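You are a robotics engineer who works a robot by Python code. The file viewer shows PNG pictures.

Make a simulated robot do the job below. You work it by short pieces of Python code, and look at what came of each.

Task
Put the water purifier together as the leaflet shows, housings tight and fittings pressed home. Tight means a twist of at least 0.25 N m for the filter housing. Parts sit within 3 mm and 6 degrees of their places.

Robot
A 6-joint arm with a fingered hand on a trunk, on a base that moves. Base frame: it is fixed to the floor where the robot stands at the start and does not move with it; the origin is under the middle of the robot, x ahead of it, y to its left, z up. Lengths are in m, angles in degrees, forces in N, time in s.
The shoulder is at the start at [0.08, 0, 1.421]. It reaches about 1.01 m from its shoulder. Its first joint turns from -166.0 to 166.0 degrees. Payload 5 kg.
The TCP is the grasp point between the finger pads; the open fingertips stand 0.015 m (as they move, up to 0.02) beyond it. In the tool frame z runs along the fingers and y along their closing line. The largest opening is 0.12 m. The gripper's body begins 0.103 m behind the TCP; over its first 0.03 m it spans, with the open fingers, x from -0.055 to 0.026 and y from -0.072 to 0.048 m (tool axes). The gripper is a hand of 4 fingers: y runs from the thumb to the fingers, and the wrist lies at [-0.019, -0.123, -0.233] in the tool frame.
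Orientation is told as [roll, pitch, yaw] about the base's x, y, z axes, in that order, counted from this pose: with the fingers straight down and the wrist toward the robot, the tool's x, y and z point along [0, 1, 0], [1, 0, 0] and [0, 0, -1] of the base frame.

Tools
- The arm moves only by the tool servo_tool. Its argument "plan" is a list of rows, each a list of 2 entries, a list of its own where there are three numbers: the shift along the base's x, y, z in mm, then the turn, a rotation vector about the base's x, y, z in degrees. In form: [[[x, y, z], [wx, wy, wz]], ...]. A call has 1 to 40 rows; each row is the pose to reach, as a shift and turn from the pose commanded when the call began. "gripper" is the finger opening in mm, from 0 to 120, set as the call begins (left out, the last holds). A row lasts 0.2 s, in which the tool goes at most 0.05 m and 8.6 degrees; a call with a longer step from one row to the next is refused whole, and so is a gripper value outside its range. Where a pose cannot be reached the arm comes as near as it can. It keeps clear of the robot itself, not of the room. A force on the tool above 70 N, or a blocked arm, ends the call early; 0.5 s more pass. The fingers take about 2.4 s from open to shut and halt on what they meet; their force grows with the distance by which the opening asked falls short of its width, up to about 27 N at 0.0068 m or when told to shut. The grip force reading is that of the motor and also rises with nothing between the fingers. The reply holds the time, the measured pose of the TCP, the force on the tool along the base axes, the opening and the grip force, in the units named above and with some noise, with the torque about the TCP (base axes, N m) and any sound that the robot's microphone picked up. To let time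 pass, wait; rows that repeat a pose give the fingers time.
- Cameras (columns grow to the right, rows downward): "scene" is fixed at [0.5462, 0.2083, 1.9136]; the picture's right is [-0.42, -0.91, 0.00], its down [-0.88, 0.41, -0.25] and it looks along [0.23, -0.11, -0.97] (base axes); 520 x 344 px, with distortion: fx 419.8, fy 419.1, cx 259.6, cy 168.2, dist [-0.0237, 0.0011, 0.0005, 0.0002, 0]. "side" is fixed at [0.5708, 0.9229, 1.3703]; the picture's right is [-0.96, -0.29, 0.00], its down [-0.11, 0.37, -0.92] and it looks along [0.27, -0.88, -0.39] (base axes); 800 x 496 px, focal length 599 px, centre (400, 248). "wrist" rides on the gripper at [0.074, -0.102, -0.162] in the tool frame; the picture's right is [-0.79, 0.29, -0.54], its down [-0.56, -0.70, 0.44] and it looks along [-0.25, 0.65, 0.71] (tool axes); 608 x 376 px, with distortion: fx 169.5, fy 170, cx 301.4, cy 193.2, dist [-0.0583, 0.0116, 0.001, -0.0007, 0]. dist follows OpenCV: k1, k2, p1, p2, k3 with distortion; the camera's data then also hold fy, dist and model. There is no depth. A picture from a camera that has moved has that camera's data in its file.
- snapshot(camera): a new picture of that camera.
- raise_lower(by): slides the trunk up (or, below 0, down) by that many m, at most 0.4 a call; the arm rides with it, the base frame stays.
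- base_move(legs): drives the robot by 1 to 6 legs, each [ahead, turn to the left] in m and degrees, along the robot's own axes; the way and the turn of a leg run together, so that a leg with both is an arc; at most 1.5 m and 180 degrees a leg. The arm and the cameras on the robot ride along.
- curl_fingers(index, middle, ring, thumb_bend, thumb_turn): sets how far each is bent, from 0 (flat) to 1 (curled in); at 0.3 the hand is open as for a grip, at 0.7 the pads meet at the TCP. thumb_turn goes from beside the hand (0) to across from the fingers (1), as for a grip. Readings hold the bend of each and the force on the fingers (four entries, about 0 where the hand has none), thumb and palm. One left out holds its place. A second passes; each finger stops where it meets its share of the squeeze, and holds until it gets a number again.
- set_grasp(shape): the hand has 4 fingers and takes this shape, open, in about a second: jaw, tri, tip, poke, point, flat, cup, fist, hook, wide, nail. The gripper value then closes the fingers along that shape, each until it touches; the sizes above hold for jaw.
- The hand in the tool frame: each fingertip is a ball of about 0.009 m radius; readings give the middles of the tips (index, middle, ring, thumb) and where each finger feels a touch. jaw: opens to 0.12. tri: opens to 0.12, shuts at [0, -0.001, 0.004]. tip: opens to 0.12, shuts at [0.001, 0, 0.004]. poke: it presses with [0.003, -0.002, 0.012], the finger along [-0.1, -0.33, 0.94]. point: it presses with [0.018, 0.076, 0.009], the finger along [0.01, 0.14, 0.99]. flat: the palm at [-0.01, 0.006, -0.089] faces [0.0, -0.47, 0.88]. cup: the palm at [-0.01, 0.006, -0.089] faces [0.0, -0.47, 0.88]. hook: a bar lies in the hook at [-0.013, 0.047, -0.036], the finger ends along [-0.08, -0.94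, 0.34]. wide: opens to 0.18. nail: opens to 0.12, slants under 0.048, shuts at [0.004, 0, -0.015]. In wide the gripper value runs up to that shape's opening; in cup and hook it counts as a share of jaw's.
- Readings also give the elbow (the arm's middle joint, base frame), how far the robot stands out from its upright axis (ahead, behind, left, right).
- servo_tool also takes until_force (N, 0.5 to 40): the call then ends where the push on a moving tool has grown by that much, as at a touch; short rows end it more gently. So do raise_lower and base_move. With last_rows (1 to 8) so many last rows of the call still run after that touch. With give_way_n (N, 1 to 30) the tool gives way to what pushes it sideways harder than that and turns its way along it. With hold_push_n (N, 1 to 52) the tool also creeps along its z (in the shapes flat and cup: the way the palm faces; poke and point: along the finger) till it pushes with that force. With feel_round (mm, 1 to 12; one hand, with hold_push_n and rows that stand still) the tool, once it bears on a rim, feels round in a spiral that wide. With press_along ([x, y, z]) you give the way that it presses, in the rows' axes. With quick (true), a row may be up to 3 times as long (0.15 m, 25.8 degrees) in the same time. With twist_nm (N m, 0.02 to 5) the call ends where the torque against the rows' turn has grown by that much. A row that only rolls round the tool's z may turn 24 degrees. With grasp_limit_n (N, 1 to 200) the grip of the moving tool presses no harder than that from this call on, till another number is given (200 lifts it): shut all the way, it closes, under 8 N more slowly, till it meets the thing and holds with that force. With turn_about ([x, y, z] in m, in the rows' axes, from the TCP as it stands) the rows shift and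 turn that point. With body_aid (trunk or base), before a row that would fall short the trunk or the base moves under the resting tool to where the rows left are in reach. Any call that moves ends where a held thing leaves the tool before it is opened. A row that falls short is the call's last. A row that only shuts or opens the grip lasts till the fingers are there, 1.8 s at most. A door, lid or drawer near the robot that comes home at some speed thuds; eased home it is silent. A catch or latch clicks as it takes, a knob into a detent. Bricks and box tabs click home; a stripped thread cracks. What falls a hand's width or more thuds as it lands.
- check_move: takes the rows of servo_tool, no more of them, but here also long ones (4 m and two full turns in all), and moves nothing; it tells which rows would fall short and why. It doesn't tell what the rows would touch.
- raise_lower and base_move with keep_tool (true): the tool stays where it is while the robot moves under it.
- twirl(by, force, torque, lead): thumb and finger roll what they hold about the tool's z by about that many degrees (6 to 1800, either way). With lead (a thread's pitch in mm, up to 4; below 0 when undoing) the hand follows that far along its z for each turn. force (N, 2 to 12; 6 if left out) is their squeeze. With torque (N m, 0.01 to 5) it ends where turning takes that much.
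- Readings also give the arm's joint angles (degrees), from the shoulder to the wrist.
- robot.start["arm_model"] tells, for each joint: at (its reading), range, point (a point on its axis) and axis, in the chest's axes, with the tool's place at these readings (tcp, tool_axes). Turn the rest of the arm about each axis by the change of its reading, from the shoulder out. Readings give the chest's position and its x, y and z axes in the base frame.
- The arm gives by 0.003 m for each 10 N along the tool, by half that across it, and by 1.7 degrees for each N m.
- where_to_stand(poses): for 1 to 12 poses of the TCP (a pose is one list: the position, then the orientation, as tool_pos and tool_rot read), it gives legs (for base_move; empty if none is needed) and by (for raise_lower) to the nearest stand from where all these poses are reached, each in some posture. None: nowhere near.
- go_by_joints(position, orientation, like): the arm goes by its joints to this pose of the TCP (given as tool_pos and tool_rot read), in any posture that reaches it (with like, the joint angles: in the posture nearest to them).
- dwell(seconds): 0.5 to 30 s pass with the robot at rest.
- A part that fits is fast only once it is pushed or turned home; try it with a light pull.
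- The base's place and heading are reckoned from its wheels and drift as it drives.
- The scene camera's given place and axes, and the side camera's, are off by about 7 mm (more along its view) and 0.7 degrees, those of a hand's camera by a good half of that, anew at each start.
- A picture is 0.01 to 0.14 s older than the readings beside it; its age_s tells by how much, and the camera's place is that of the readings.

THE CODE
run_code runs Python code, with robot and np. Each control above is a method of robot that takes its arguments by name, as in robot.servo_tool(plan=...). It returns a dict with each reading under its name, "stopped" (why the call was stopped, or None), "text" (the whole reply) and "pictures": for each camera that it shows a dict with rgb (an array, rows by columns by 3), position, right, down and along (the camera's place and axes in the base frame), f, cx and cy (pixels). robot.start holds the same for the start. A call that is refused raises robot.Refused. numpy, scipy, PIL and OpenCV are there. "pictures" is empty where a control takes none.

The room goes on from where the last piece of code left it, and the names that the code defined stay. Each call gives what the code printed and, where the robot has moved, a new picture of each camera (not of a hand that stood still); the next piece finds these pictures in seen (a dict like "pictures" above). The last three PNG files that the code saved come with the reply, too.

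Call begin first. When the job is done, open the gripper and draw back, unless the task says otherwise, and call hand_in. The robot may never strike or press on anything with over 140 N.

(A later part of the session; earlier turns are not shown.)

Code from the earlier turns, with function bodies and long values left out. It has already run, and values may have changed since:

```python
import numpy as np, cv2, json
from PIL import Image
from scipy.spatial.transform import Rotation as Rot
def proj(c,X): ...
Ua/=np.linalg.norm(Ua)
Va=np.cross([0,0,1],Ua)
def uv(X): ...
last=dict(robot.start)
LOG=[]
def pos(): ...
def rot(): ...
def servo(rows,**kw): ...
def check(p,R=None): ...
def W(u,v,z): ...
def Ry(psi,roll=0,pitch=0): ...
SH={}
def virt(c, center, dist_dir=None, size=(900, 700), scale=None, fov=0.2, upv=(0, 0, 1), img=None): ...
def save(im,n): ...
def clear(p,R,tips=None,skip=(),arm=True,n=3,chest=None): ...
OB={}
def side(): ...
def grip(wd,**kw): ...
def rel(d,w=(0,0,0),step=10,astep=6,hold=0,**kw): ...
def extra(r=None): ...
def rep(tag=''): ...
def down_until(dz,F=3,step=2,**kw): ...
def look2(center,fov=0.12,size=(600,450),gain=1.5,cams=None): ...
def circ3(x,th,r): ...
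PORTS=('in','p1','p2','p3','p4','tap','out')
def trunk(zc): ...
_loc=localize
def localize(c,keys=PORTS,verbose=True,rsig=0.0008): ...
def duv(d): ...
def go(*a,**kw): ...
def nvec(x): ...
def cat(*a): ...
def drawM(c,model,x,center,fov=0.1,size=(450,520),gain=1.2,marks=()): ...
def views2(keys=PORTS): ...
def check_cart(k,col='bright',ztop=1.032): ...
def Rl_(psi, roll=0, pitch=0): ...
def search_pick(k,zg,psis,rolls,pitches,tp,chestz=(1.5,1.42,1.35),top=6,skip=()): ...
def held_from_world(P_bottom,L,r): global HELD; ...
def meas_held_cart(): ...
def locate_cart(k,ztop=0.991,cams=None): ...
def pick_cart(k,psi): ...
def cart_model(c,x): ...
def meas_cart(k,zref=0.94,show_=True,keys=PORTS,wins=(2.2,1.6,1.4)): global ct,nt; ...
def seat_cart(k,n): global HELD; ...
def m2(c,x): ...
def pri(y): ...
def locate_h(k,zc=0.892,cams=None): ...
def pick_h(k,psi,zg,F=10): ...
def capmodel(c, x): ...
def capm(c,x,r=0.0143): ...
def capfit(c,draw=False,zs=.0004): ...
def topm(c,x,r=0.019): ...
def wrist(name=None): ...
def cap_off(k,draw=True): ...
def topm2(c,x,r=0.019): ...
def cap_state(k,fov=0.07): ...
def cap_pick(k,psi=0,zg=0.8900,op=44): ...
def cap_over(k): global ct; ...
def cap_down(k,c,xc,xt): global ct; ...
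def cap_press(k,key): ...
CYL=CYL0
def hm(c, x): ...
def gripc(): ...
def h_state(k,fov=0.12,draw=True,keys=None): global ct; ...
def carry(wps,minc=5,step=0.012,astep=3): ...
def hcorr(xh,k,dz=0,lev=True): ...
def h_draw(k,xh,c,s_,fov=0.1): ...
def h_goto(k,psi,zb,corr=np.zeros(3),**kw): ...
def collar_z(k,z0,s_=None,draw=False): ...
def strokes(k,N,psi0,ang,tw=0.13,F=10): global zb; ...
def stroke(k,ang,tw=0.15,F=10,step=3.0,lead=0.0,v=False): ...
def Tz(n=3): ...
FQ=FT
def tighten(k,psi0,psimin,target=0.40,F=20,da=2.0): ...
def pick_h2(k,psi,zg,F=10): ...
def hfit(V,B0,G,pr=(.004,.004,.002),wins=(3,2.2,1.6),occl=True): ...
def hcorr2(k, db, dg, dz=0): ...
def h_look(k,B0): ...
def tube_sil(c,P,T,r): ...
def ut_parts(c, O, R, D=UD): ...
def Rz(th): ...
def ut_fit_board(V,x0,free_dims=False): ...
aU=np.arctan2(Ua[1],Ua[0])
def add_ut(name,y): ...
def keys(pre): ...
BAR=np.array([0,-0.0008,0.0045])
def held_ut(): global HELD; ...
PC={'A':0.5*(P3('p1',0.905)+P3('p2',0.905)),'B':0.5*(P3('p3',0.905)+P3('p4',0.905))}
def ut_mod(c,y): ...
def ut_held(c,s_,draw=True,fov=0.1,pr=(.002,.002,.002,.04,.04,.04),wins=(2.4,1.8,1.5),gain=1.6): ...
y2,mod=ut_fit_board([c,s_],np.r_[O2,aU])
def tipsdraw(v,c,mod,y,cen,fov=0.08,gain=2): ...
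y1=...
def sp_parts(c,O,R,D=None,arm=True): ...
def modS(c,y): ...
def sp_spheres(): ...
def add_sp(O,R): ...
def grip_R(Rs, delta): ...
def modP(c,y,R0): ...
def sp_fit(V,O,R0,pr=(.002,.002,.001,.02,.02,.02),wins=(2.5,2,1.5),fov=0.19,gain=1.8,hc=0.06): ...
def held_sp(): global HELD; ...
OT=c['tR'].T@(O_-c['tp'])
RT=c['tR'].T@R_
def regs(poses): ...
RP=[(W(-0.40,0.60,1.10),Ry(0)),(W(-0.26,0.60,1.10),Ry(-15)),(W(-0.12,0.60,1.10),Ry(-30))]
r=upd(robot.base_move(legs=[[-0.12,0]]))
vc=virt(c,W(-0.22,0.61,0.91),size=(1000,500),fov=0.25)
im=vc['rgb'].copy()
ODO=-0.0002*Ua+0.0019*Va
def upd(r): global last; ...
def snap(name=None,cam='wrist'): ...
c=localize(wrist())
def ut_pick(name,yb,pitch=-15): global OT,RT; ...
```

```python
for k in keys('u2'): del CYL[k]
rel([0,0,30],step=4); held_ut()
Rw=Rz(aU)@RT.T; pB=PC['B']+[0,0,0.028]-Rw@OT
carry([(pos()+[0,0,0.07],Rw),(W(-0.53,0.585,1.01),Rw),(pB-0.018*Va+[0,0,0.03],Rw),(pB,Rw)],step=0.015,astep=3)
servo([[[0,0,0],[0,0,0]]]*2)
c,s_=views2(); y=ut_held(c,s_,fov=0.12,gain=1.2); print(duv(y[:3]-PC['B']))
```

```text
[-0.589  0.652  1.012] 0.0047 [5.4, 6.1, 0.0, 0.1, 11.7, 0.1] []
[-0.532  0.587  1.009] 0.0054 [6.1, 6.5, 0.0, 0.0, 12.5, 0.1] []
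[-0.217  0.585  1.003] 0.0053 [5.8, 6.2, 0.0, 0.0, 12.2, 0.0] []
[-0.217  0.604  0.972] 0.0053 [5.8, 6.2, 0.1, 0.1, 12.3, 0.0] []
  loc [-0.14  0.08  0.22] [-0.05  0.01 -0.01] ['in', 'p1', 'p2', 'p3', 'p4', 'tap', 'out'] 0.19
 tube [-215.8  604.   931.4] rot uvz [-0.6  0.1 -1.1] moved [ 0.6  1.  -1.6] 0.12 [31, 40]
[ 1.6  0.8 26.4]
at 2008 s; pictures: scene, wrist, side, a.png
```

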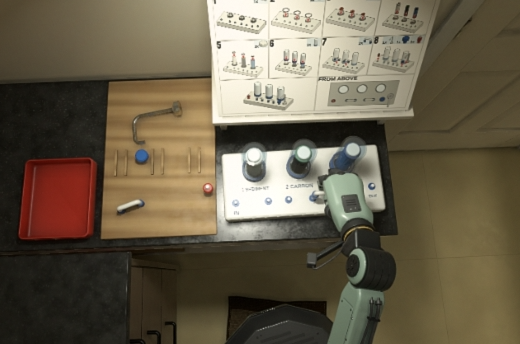

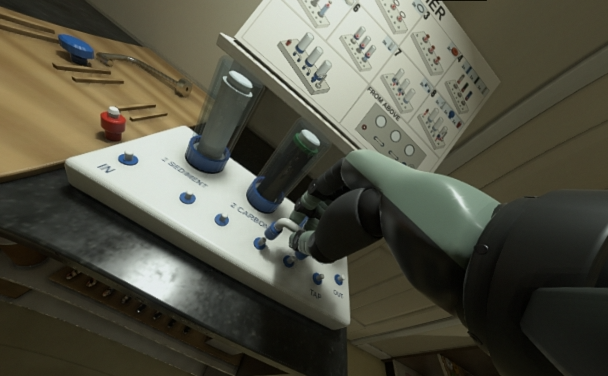

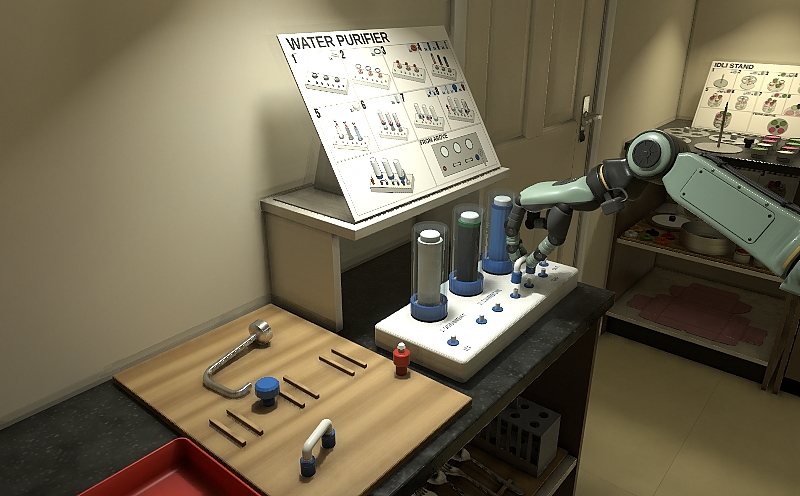

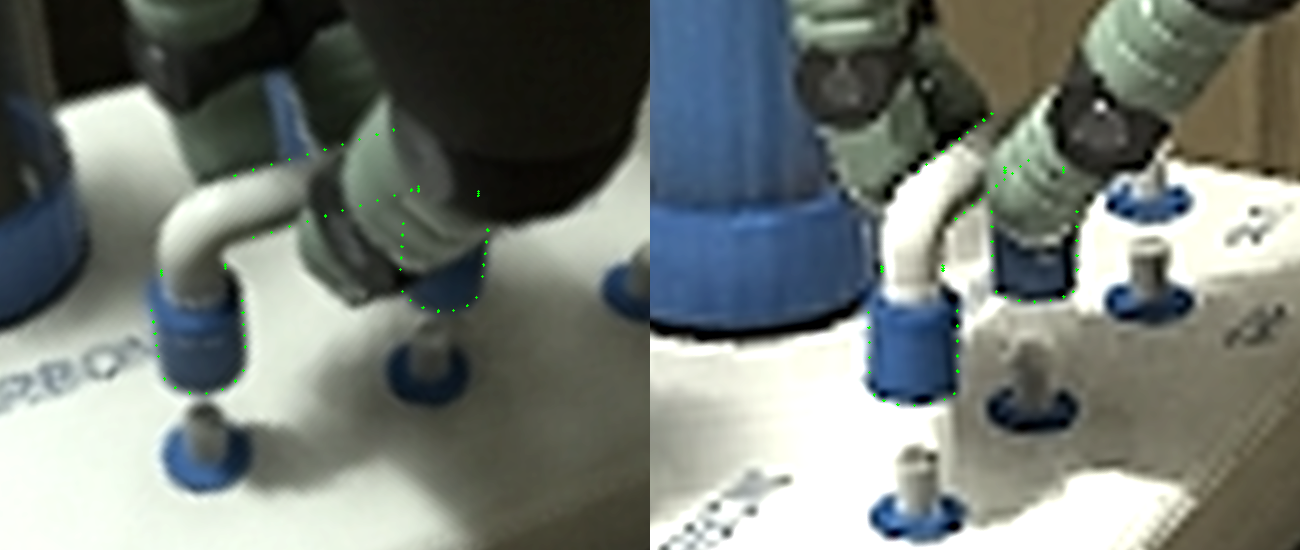

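```python
def ut_adopt(c,y):
    global OT,RT
    OT=c['tR'].T@(y[:3]-c['tp']); RT=c['tR'].T@Rot.from_rotvec(y[3:6]).as_matrix()@Rz(aU)
def ut_corr(y,P,h,gr=0.8):
    w=-y[3:6]*gr; d=P+[0,0,h]-y[:3]; sh=d-np.cross(w,rot()@OT)
    return rel(sh*1000,np.degrees(w),step=2,astep=0.7,hold=3,until_force=2.5)
ut_adopt(c,y); r=ut_corr(y,PC['B'],0.015); print(r['stopped'])
c,s_=views2(); y=ut_held(c,s_,fov=0.1,gain=1.2); print(duv(y[:3]-PC['B']))
```

```text
None
  loc [0.33 0.62 0.32] [-0.06  0.01  0.  ] ['in', 'p1', 'p2', 'p3', 'p4', 'tap', 'out'] 0.17
 tube [-218.2  603.2  920.3] rot uvz [-0.2 -0.1 -0.1] moved [ 0.5 -0.3  0.2] 0.11 [29, 40]
[-0.9 -0.1 15.3]
at 2010 s; pictures: scene, wrist, side, a.png
```

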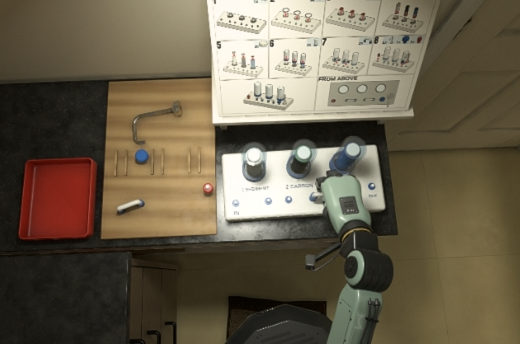

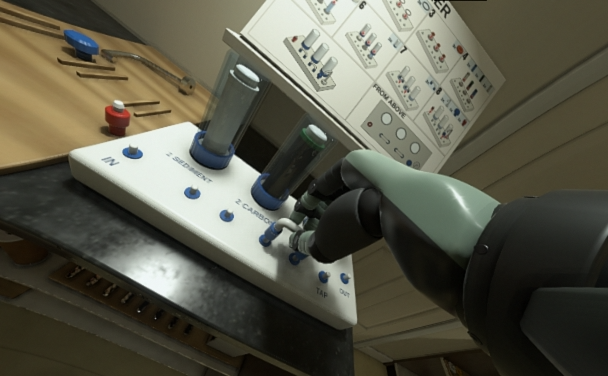

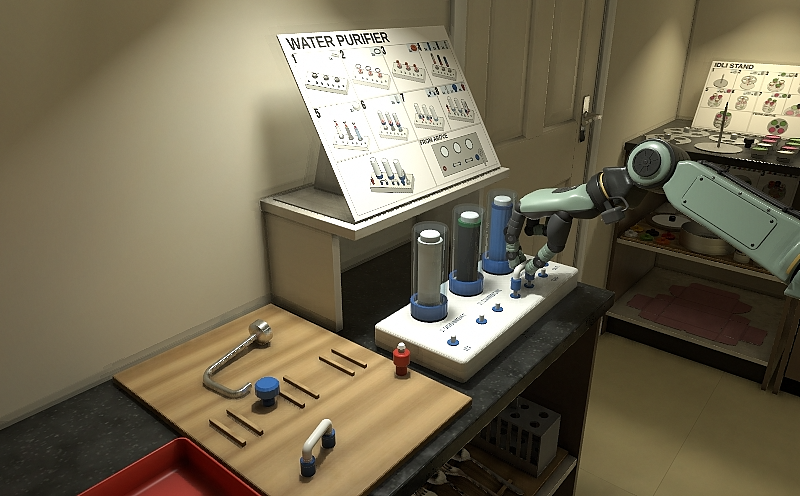

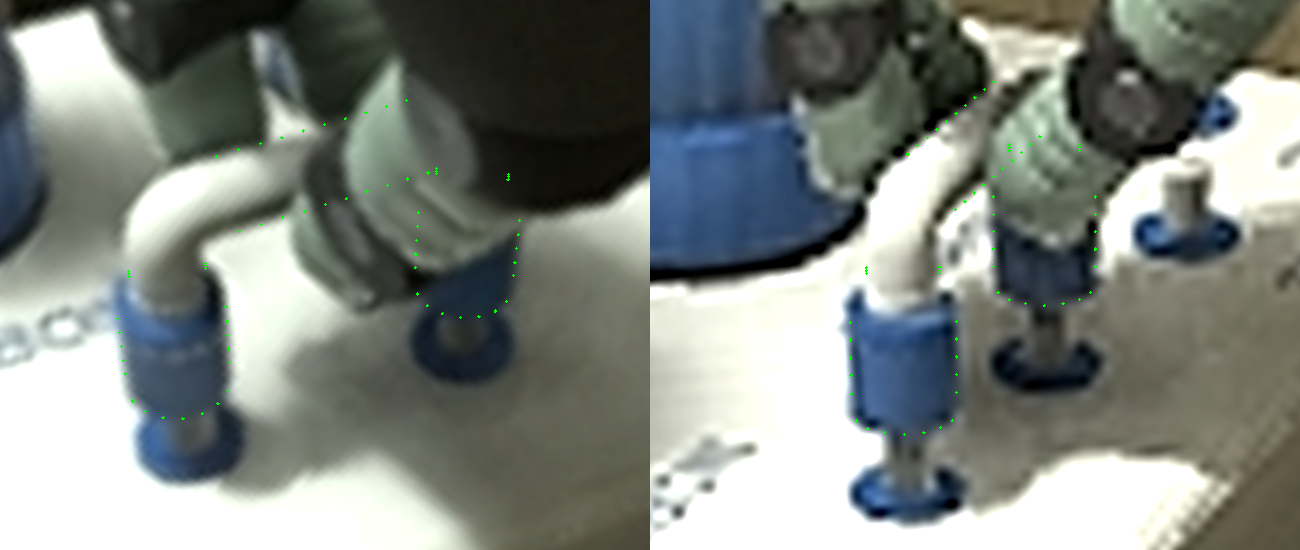

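```python
ut_adopt(c,y); z0=pos()[2]
rows=[[(0.6*Ua*min(1,(i+1)/3)+[0,0,-0.7*(i+1)]).tolist(),[0,0,0]] for i in range(24)]
r=servo(rows,until_force=3); print(r['stopped'],(pos()[2]-z0)*1000); K_='p3'; FQ()
c,s_=views2(['in','p1','p2','tap','out']); y=ut_held(c,s_,fov=0.1,gain=1.2); print(duv(y[:3]-PC['B']))
```

```text
stopped in row 23: the force on the tool changed by as much as was asked; the commanded pose now lies on the row's line, as far along as the tool got -13.600000000000056
F uvz [ 2.63 -0.1   1.11] T [-0.02  0.02  0.  ] pos [23.3 -0.2 41.9] psi 2.5 [0.1, -15.8] ff [5.8, 6.7, 0.1, 0.1, 12.0] []
  loc [-0.76 -0.4  -0.01] [-0.08  0.01 -0.  ] ['in', 'p1', 'p2', 'tap', 'out'] 0.18
 tube [-216.9  602.2  904. ] rot uvz [-9.3 -0.2 -1. ] moved [ 0.2 -0.6 -2.5] 0.26 [32, 42]
[ 0.5 -1.1 -1. ]
at 2015 s; pictures: scene, wrist, side, a.png
```

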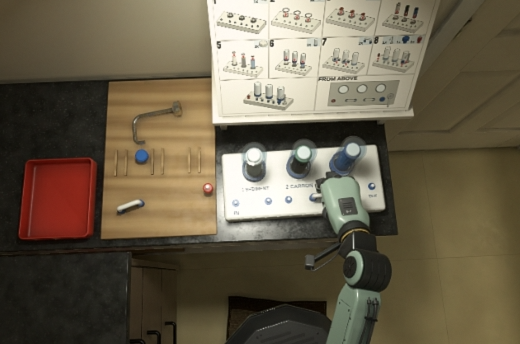

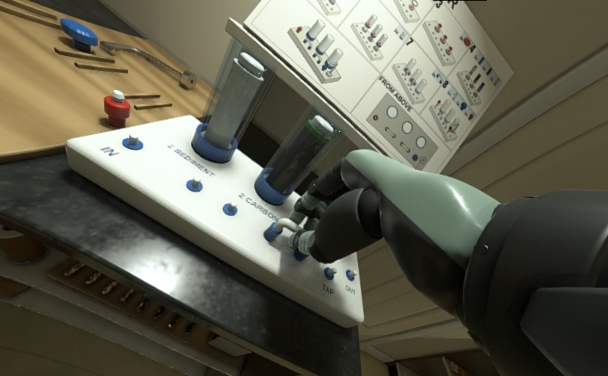

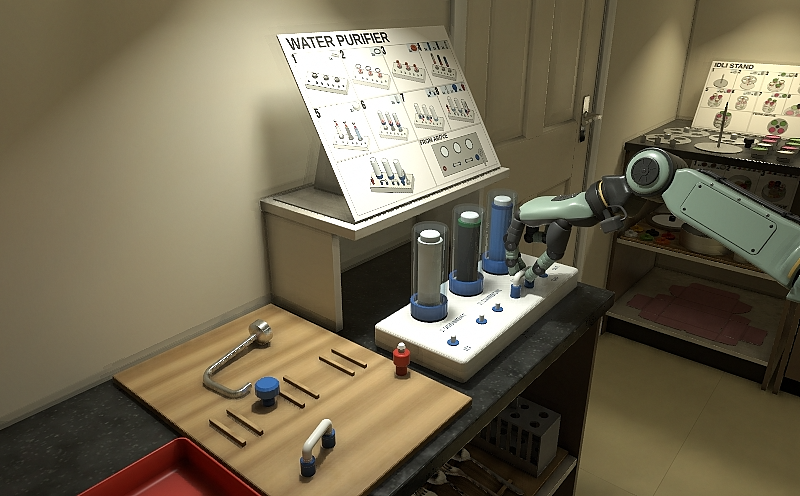

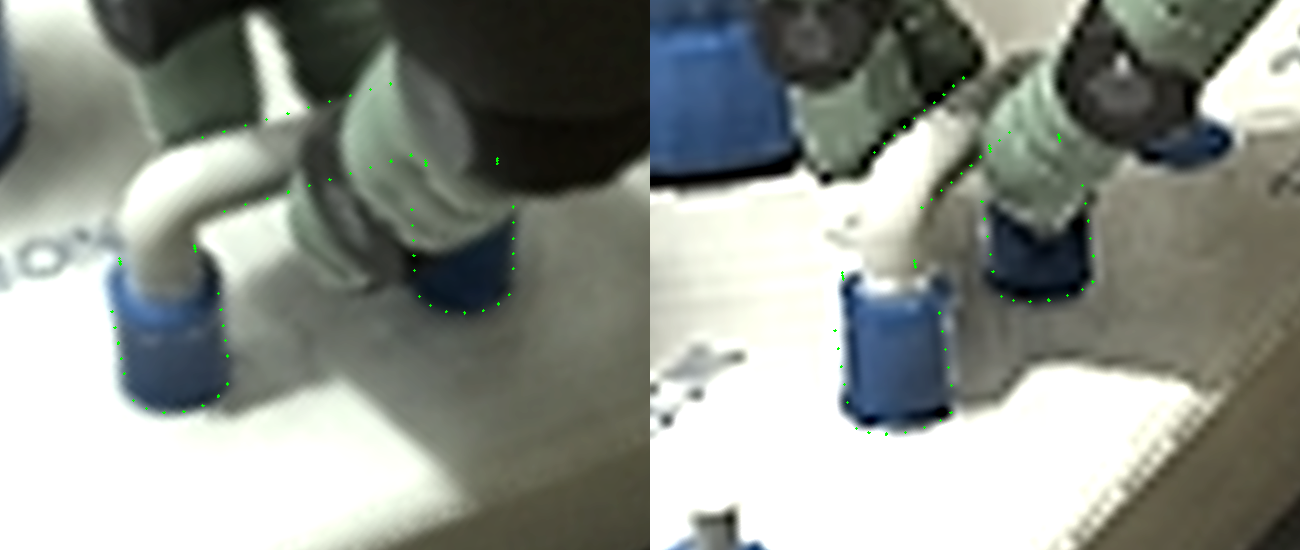

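```python
grip(0,grasp_limit_n=24); FQ()
def press(Fmax,step=0.4,n=25,dirv=(0,0,-1)):
    z0=pos()[2]; log=[]; dv=np.array(dirv,float)
    for i in range(n):
        r=servo([[(dv*step).tolist(),[0,0,0]]]*3); F=np.array(r['mean force']); ex=[l for l in extra(r) if not l.startswith('touch')]
        log.append((round(step*(i+1),1),round(float(pos()[2]-z0)*1000,1),round(float(F[2]),1)))
        if ex: print(i,ex)
        if abs(F[2])>Fmax or r['stopped']: break
    print(log); FQ(); return step*(i+1)
dz=press(18)
c,s_=views2(['in','p1','p2','tap','out']); save(look2(PC['B']+[0,0,0.012],fov=0.1,cams=(c,s_),size=(650,550),gain=1.2),'a.png')
```

```text
F uvz [0.45 0.77 1.66] T [-0.01  0.03  0.02] pos [23.4  1.6 42.6] psi 2.5 [0.1, -15.9] ff [11.6, 11.6, 0.1, 0.0, 22.3] []
[(0.4, 0.0, 1.9), (0.8, 0.0, 1.3), (1.2, -0.1, 2.5), (1.6, -0.2, 4.5), (2.0, -0.2, 4.4), (2.4, 0.0, 4.9), (2.8, 0.0, 4.1), (3.2, -0.7, 5.8), (3.6, -0.7, 5.5), (4.0, -0.8, 7.0), (4.4, -0.8, 7.0), (4.8, -0.8, 7.4), (5.2, -0.9, 9.0), (5.6, -0.9, 8.8), (6.0, -0.9, 9.9), (6.4, -1.1, 10.8), (6.8, -1.1, 11.2), (7.2, -1.1, 10.7), (7.6, -1.9, 12.4), (8.0, -1.9, 12.4), (8.4, -2.0, 14.1), (8.8, -2.0, 14.0), (9.2, -2.1, 14.4), (9.6, -2.3, 16.3), (10.0, -2.3, 16.1)]
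F uvz [ 0.93 -0.34 16.15] T [-0.    0.01 -0.09] pos [23.4  0.2 40.3] psi 2.8 [-0.1, -16.3] ff [16.2, 13.2, 0.0, 0.1, 25.9] []
  loc [-0.73 -0.91  0.78] [-0.05  0.01 -0.03] ['in', 'p1', 'p2', 'tap', 'out'] 0.18
at 2035 s; pictures: scene, wrist, side, a.png
```

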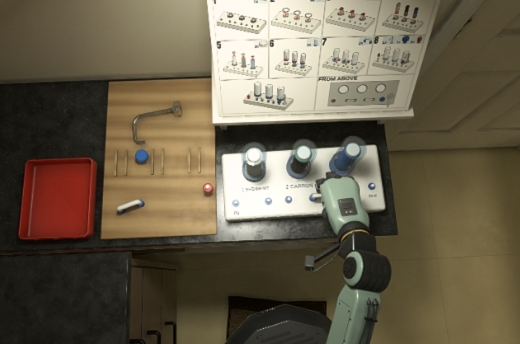

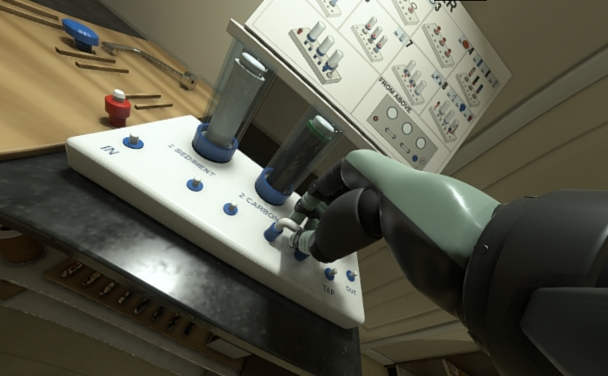

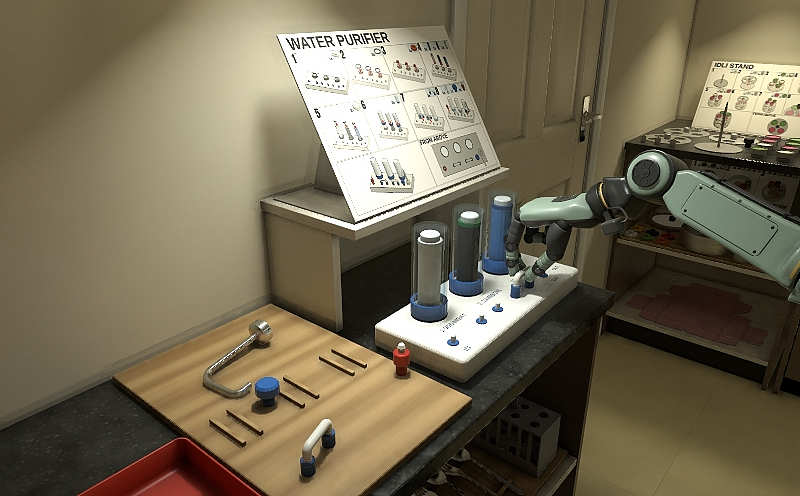

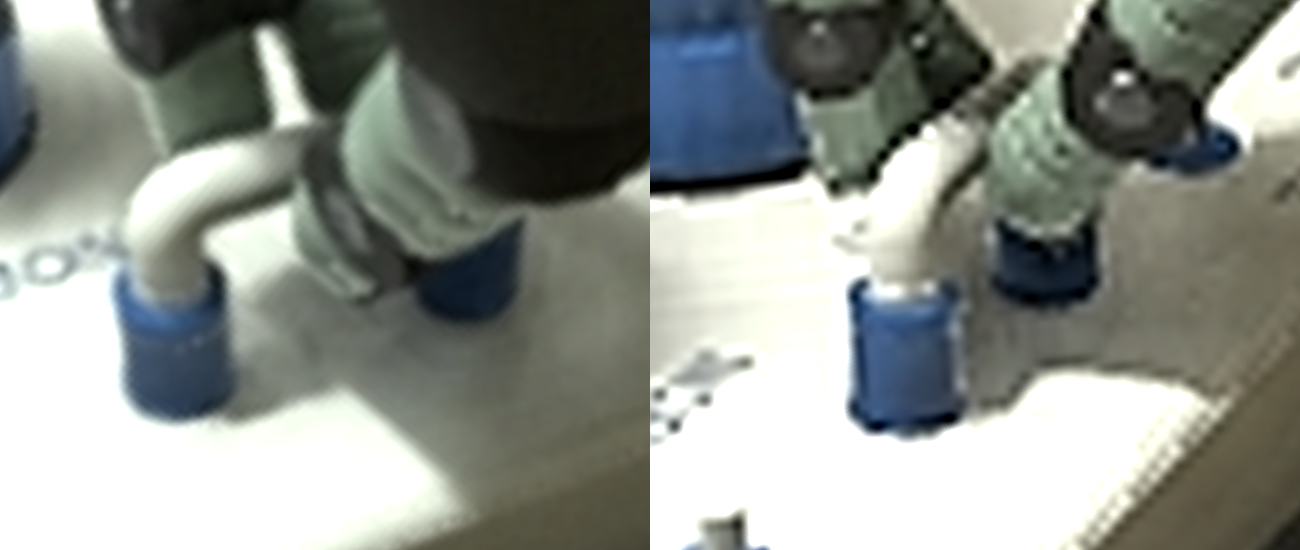

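```python
rel([0,0,8],step=1,hold=2); FQ()
c,s_=views2(['in','p1','p2','tap','out']); im1=look2(PC['B']+[0,0,0.012],fov=0.1,cams=(c,s_),size=(650,450),gain=1.2)
dz=press(3.5,step=0.5,n=12,dirv=(0,0,1))
c,s_=views2(['in','p1','p2','tap','out']); save(np.vstack([im1,look2(PC['B']+[0,0,0.012],fov=0.1,cams=(c,s_),size=(650,450),gain=1.2)]),'a.png')
```

```text
F uvz [2.4  0.61 2.72] T [-0.04 -0.01 -0.06] pos [23.3  0.2 41.2] psi 2.8 [-0.1, -15.8] ff [14.4, 11.2, 0.0, 0.0, 24.4] []
  loc [-1.23 -0.14  0.76] [-0.06  0.02  0.01] ['in', 'p1', 'p2', 'tap', 'out'] 0.18
[(0.5, 0.0, 2.8), (1.0, 1.7, 2.4), (1.5, 1.6, 2.8), (2.0, 1.8, 1.1), (2.5, 1.8, 1.1), (3.0, 1.8, 0.2), (3.5, 2.0, -0.7), (4.0, 2.1, -2.4), (4.5, 0.8, -4.5)]
F uvz [ 1.72  1.27 -4.92] T [-0.01 -0.03 -0.05] pos [23.9  0.4 42.1] psi 2.8 [-0.1, -15.7] ff [11.7, 10.4, 0.0, 0.1, 22.5] []
  loc [-0.87 -0.18  0.26] [-0.03  0.01 -0.03] ['in', 'p1', 'p2', 'tap', 'out'] 0.19
at 2045 s; pictures: scene, wrist, side, a.png
```

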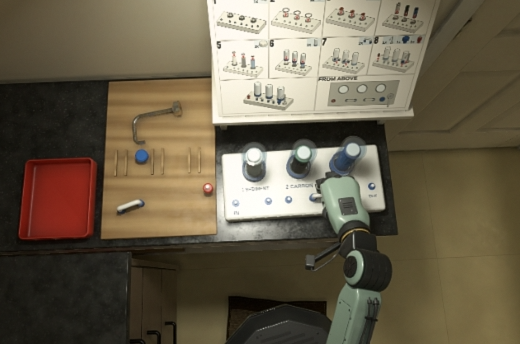

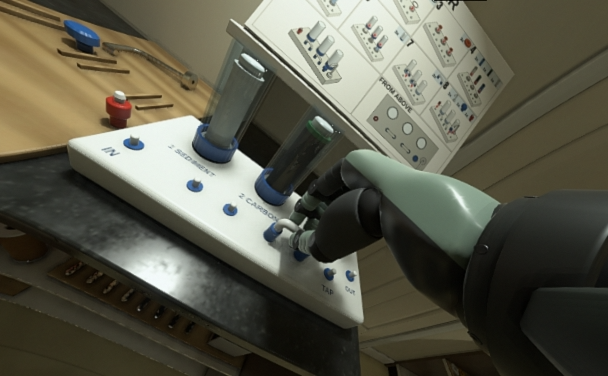

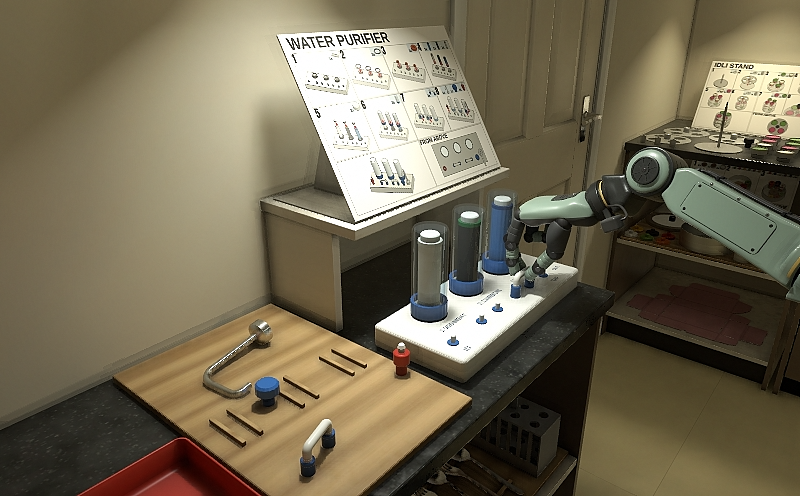

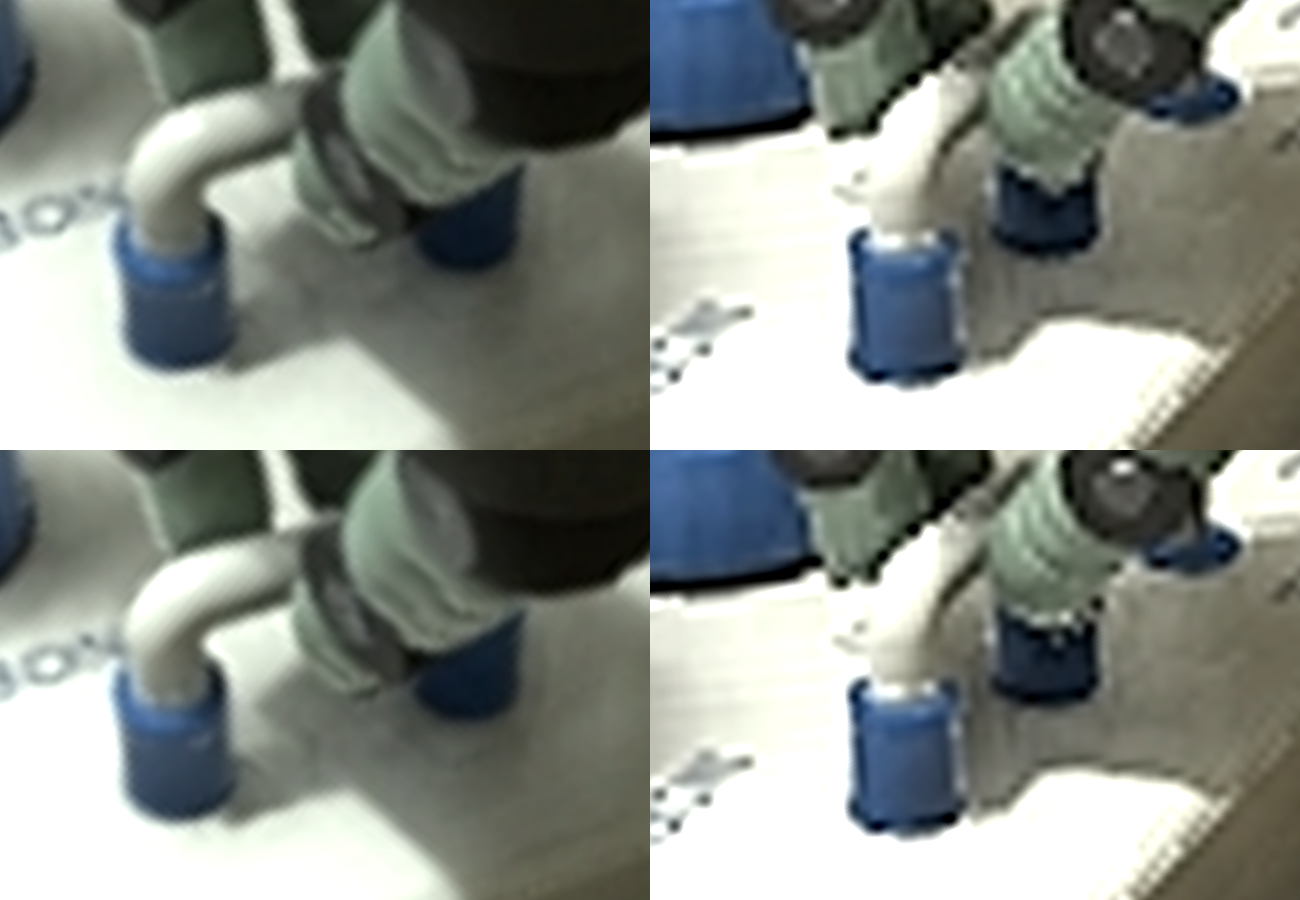

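```python
sA=side()
rel([0,0,-11],step=1,hold=2); FQ()
dz=press(23,step=0.7,n=12)
sB=side()
rel([0,0,-1*0+dz+7.5],step=1.5,hold=2); FQ()
grip(14); grip(24); HELD=[]; FQ(); rel([0,0,8],step=2); rel(-10*Va+[0,0,35],step=6,hold=2)
c,s_=views2(['in','p1','p2','tap','out'])
y,mod=ut_fit_board([c,s_],np.r_[PC['B']+[0,0,0.0005],aU]); add_ut('uB',y); yB=y
im=np.hstack([virt(s,PC['B']+[0,0,0.012],size=(400,400),fov=0.07)['rgb'] for s in (sA,sB,s_)])
save(np.vstack([im,np.hstack([drawM(v,mod,y,y[:3]+[0,0,0.02],fov=0.1,size=(600,450),gain=1.1) for v in (c,s_)])]),'a.png')
```

```text
F uvz [ 0.01  0.49 13.65] T [ 0.02 -0.01  0.01] pos [23.5  0.5 40.3] psi 2.8 [0.1, -16.3] ff [15.5, 14.8, 0.0, 0.0, 26.6] []
[(0.7, 0.0, 13.1), (1.4, -0.2, 15.0), (2.1, -0.3, 16.7), (2.8, -0.4, 17.1), (3.5, 1.5, 18.5), (4.2, 1.4, 18.9), (4.9, 1.3, 20.6), (5.6, 1.3, 20.7), (6.3, 1.1, 21.7), (7.0, 1.2, 23.0)]
F uvz [ 0.76 -3.27 23.43] T [-0.    0.01  0.  ] pos [24.1 -1.1 41.5] psi 2.9 [-0.1, -16.8] ff [14.3, 15.6, 0.0, 0.0, 27.7] []
F uvz [0.02 0.19 2.66] T [ 0.01 -0.01  0.01] pos [24.1  0.5 41.4] psi 3.0 [0.0, -15.9] ff [12.6, 12.5, 0.0, 0.1, 24.3] []
F uvz [ 0.04 -0.06  0.05] T [0.   0.02 0.04] pos [23.8 -0.2 41.3] psi 3.0 [0.0, -15.9] ff [0.0, 0.0, 0.0, 0.1, 0.0] []
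  loc [ 0.45 -0.35 -0.23] [-0.01  0.   -0.1 ] ['in', 'p1', 'p2', 'tap', 'out'] 0.19
[-217.2  603.3  905.1] dir from U -0.7 [] 0.29 [52, 63]
at 2065 s; pictures: scene, wrist, side, a.png
```

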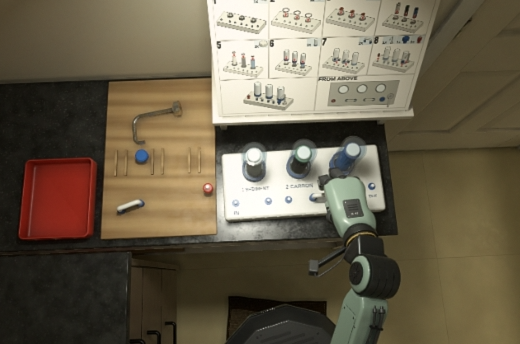

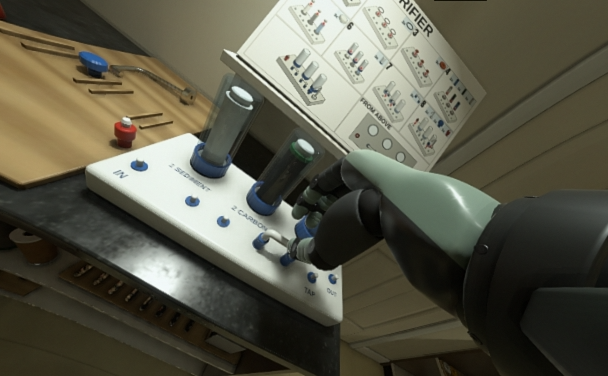

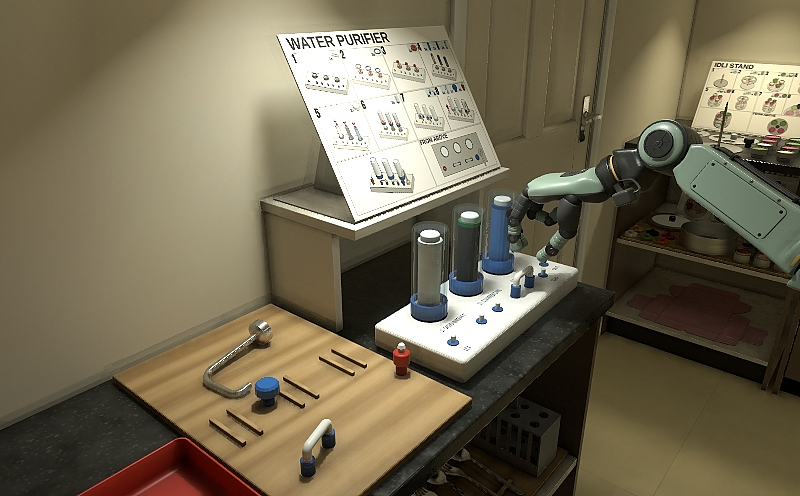

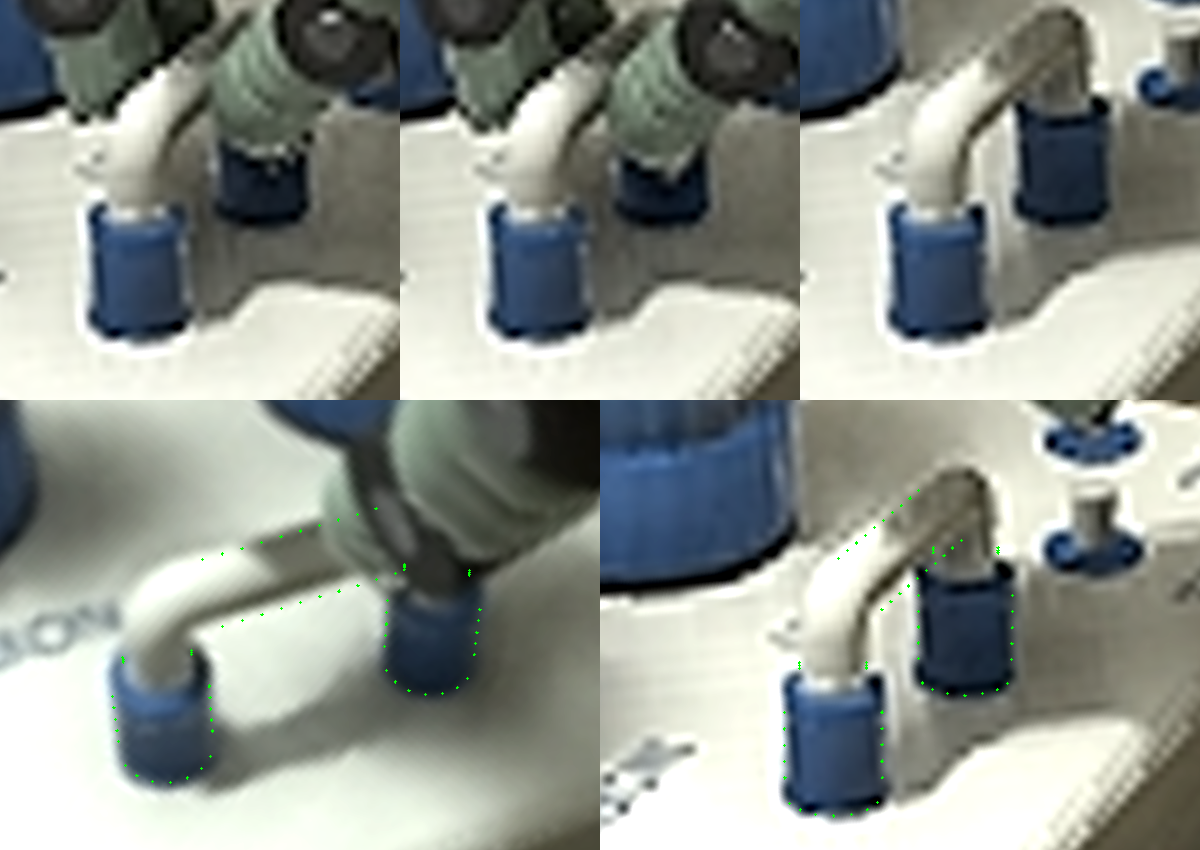

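```python
go(W(-0.24,0.575,1.02),Rl_(0,0,-15),step=0.015)
go(W(-0.56,0.575,1.02),Rl_(5,0,-15),step=0.03)
ut_pick('u1',y1); a1=np.array(Image.open('a.png')); save(a1,'b.png')
for k in keys('u1'): del CYL[k]
rel([0,0,30],step=4); held_ut()
Rw=Rz(aU)@RT.T; pA=PC['A']+[0,0,0.028]-Rw@OT
carry([(pos()+[0,0,0.07],rot()),(W(-0.53,0.585,1.01),Rw),(pA-0.015*Va+[0,0,0.03],Rw),(pA,Rw)],step=0.015,astep=3)
servo([[[0,0,0],[0,0,0]]]*2)
KA=['in','p1','p2','tap','out']
c,s_=views2(KA); y=ut_held(c,s_,fov=0.12,gain=1.2); print(duv(y[:3]-PC['A']))
```

```text
go [-0.24   0.575  1.02 ] psi -0.4 err [ 0.1  0.3 -0.1] clr (26, 'cb') stop None
go [-0.56   0.574  1.021] psi 5.1 err [-0.9  0.6  0.6] clr (35, 'cw') stop None
([(22, 'board'), (30, 'counter'), (59, 'railb')], ([-28.0, 15.0, 0.0, 79.0, -26.0, -48.0, 33.0], 0.0)) every row is in reach
go [-0.696  0.619  0.979] psi 17.2 err [ 2.4 -1.6 -0.7] clr (54, 'u1_3') stop None
go [-0.698  0.615  0.937] psi 17.2 err [-0.8  1.7 -0. ] clr (16, 'u1_3') stop None
[-698.1  614.7  872.1] dir from U 16.5 [] 0.26 [35, 58]
[ -0.3  -0.3 -26.7]
None
[-696.7  616.3  869.9] dir from U 16.7 [] 0.3 [36, 52]
[ 0.7  1.8 -1.6]
 uvz [-0.697, 0.618, 0.908] psi 17.1 rp [0.0, -14.7] F [0.13, -0.01, 0.2] T [0.0, -0.04, 0.0] w 0.0045 g 11.9 ff [6.0, 5.2, 0.0, 0.0, 11.1, 0.1] ['touch: [[0.0111, 0.0027, 0.0023], [-0.0108, 0.005, 0.0035], -, [-0.0005, -0.0066, 0.0033]]']
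[-698.1  615.9  872.1] dir from U 21.9 [] 0.39 [28, 28]
[ 0.0017 -0.0098  0.0343]
[-0.697  0.615  1.008] 0.0045 [6.2, 5.1, 0.0, 0.0, 11.3, 0.0] []
[-0.53   0.587  1.012] 0.0045 [6.0, 5.0, 0.0, 0.1, 11.3, 0.1] []
[-0.324  0.589  0.997] 0.0045 [5.9, 5.1, 0.0, 0.0, 11.2, 0.1] []
[-0.325  0.604  0.969] 0.0045 [6.0, 5.1, 0.0, 0.0, 11.2, 0.1] []
  loc [-0.81 -0.61  0.31] [-0.02  0.01 -0.11] ['in', 'p1', 'p2', 'tap', 'out'] 0.18
 tube [-326.3  602.6  932.1] rot uvz [ 0.2  0.7 -1.2] moved [-0.1  0.6 -1.3] 0.12 [27, 40]
[ 1.  -0.5 27.1]
at 2089 s; pictures: scene, wrist, side, b.png, a.png
```

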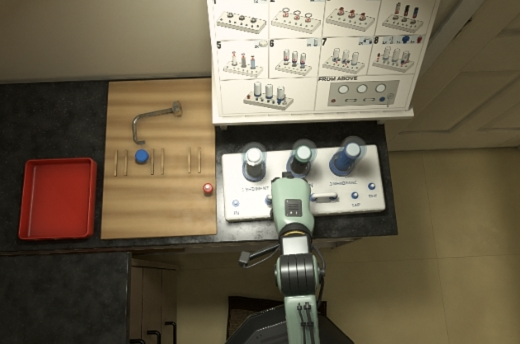

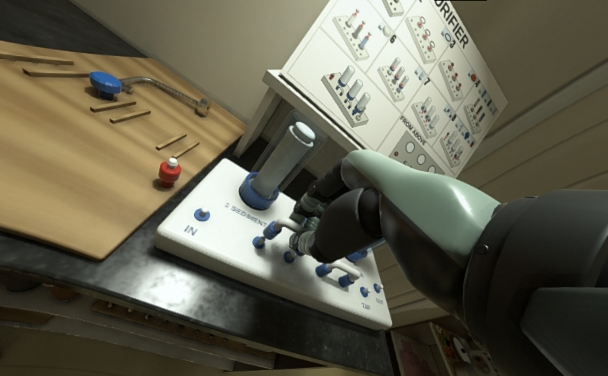

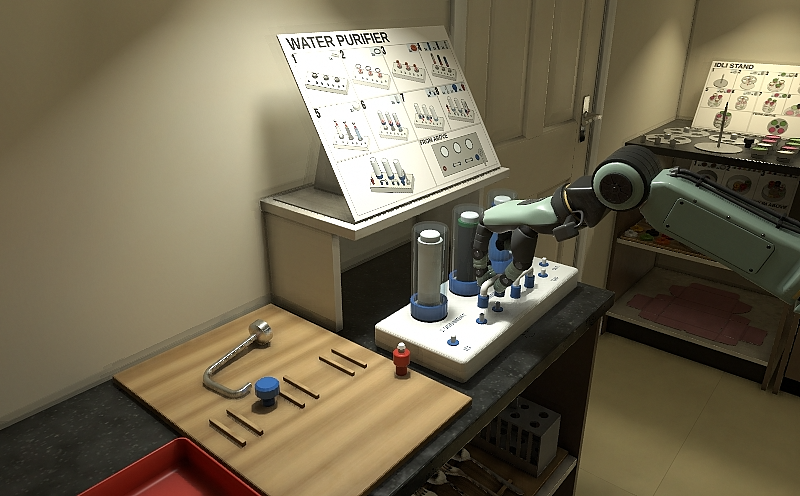

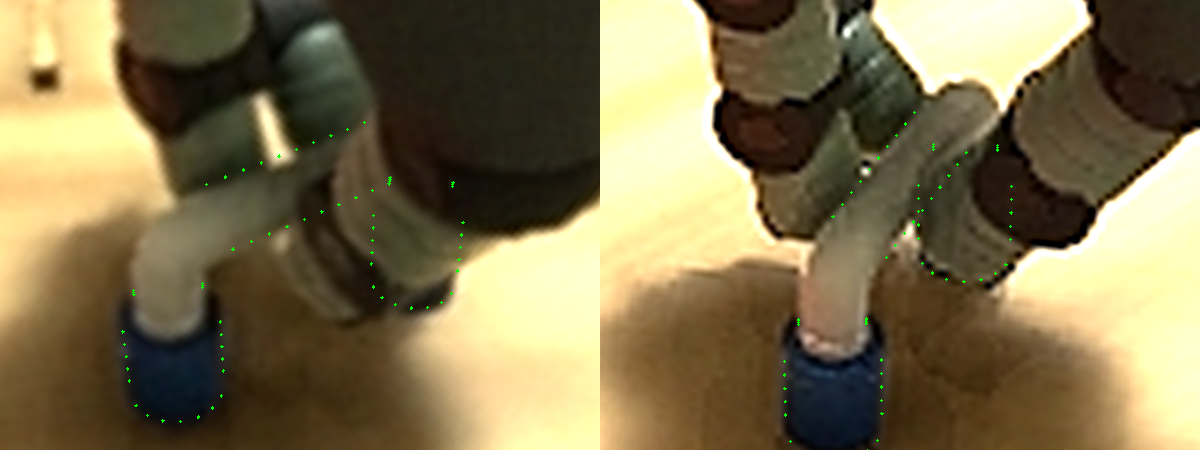

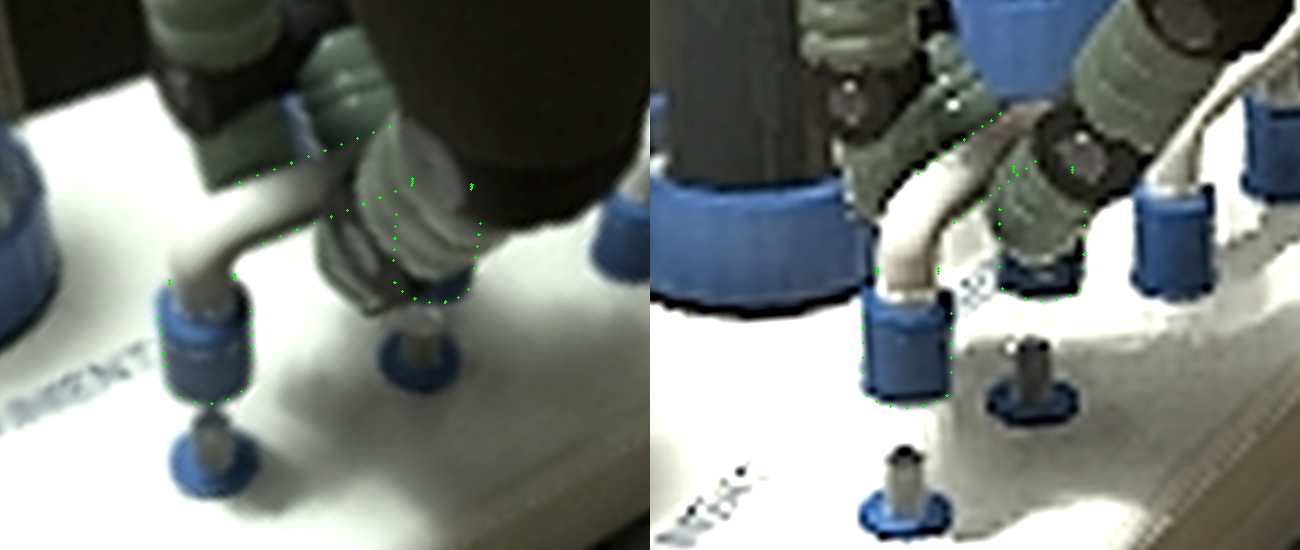

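```python
ut_adopt(c,y); r=ut_corr(y,PC['A'],0.015); print(r['stopped'])
c,s_=views2(KA); y=ut_held(c,s_,fov=0.1,gain=1.2); print(duv(y[:3]-PC['A']))
```

```text
None
  loc [-0.75 -0.26 -0.53] [-0.02  0.01 -0.02] ['in', 'p1', 'p2', 'tap', 'out'] 0.21
 tube [-329.2  602.6  920.7] rot uvz [-0.6  0.5  0.3] moved [-0.1 -0.5  0.2] 0.14 [26, 40]
[-1.9 -0.4 15.7]
at 2091 s; pictures: scene, wrist, side, a.png
```

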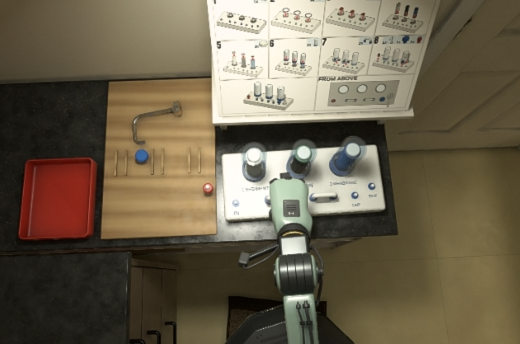

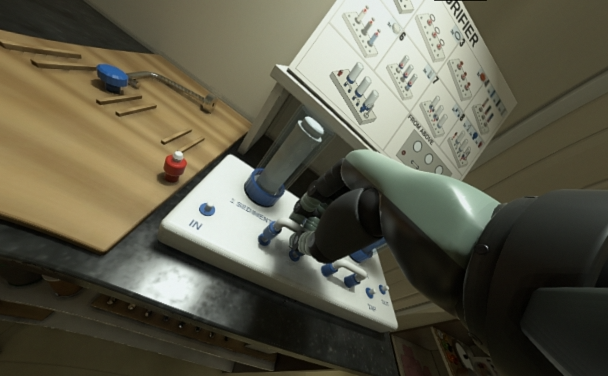

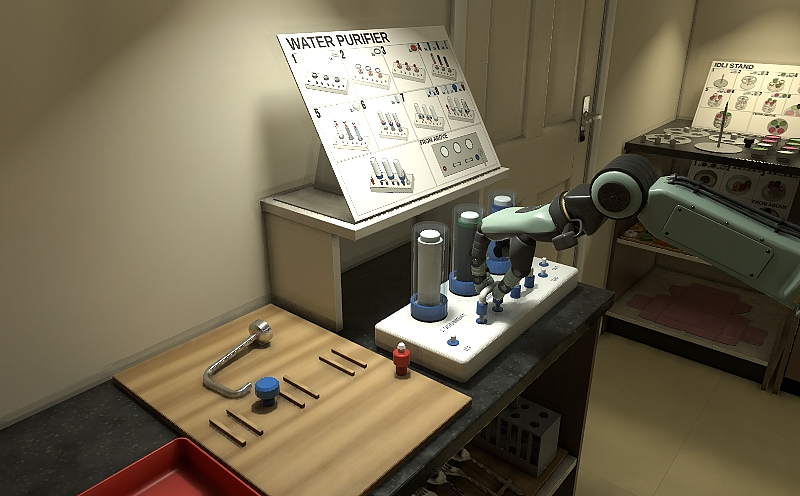

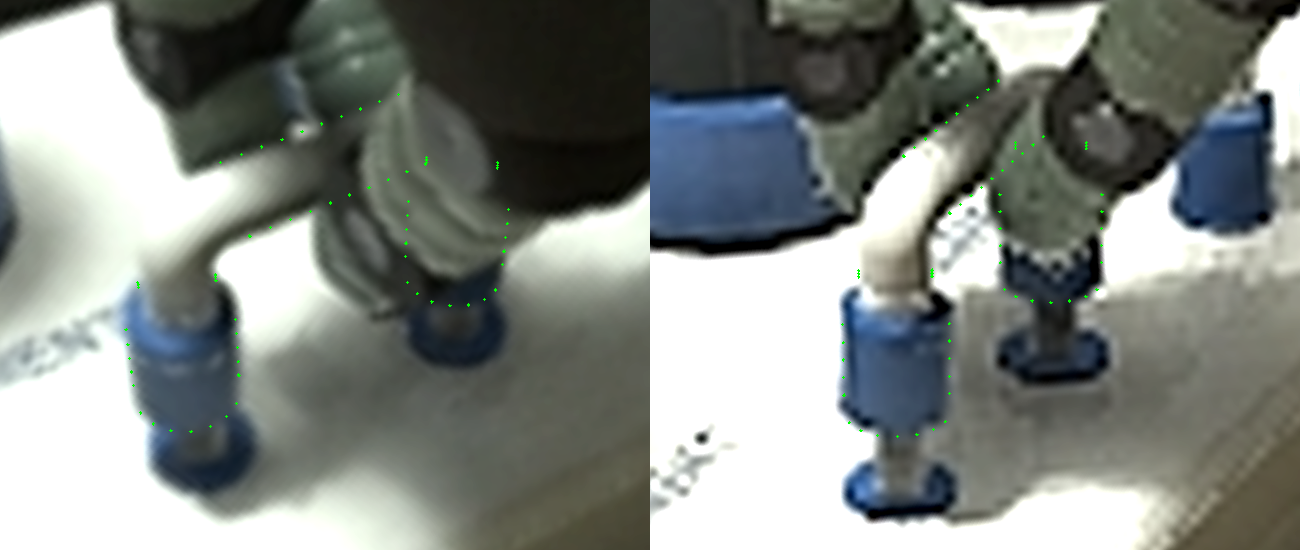

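```python
ut_adopt(c,y)
for it in range(3):
    d=PC['A']-y[:3]; d[2]=0
    if np.linalg.norm(d)<0.0008: break
    rel(d*1000*0.75,step=0.5,hold=3)
    c,s_=views2(KA); y=ut_held(c,s_,fov=0.1,gain=1.2); print(duv(y[:3]-PC['A']))
if np.linalg.norm((PC['A']-y[:3])[:2])<0.001:
    z0=pos()[2]; r=down_until(17,F=3,step=0.7); print(r['stopped'],(pos()[2]-z0)*1000); K_='p1'; FQ()
    c,s_=views2(['in','tap','out']); save(look2(PC['A']+[0,0,0.012],fov=0.1,cams=(c,s_),size=(650,550),gain=1.2),'a.png')
```

```text
loc [-0.26  0.39  0.84] [-0.03  0.01 -0.02] ['in', 'p1', 'p2', 'tap', 'out'] 0.2
 tube [-326.7  603.9  920.5] rot uvz [0.  0.1 0.2] moved [ 0.2  0.2 -0.1] 0.1 [26, 38]
[ 0.6  0.8 15.5]
  loc [ 0.   -0.7  -0.32] [-0.1   0.01 -0.01] ['in', 'p1', 'p2', 'tap', 'out'] 0.2
 tube [-327.8  603.1  921.2] rot uvz [-0.3  0.2  0.3] moved [ 0.   0.1 -0.3] 0.1 [26, 40]
[-0.6  0.1 16.2]
stopped in row 10: the force on the tool changed by as much as was asked; the commanded pose now lies on the row's line, as far along as the tool got -5.699999999999927
F uvz [0.44 0.26 0.74] T [-0.02 -0.04  0.01] pos [26.7 -0.3 48.2] psi -3.8 [-0.7, -14.6] ff [6.4, 5.4, 0.0, 0.0, 11.6] []
  loc [-0.66 -0.22  0.82] [-0.01  0.   -0.03] ['in', 'tap', 'out'] 0.2
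at 2097 s; pictures: scene, wrist, side, a.png
```

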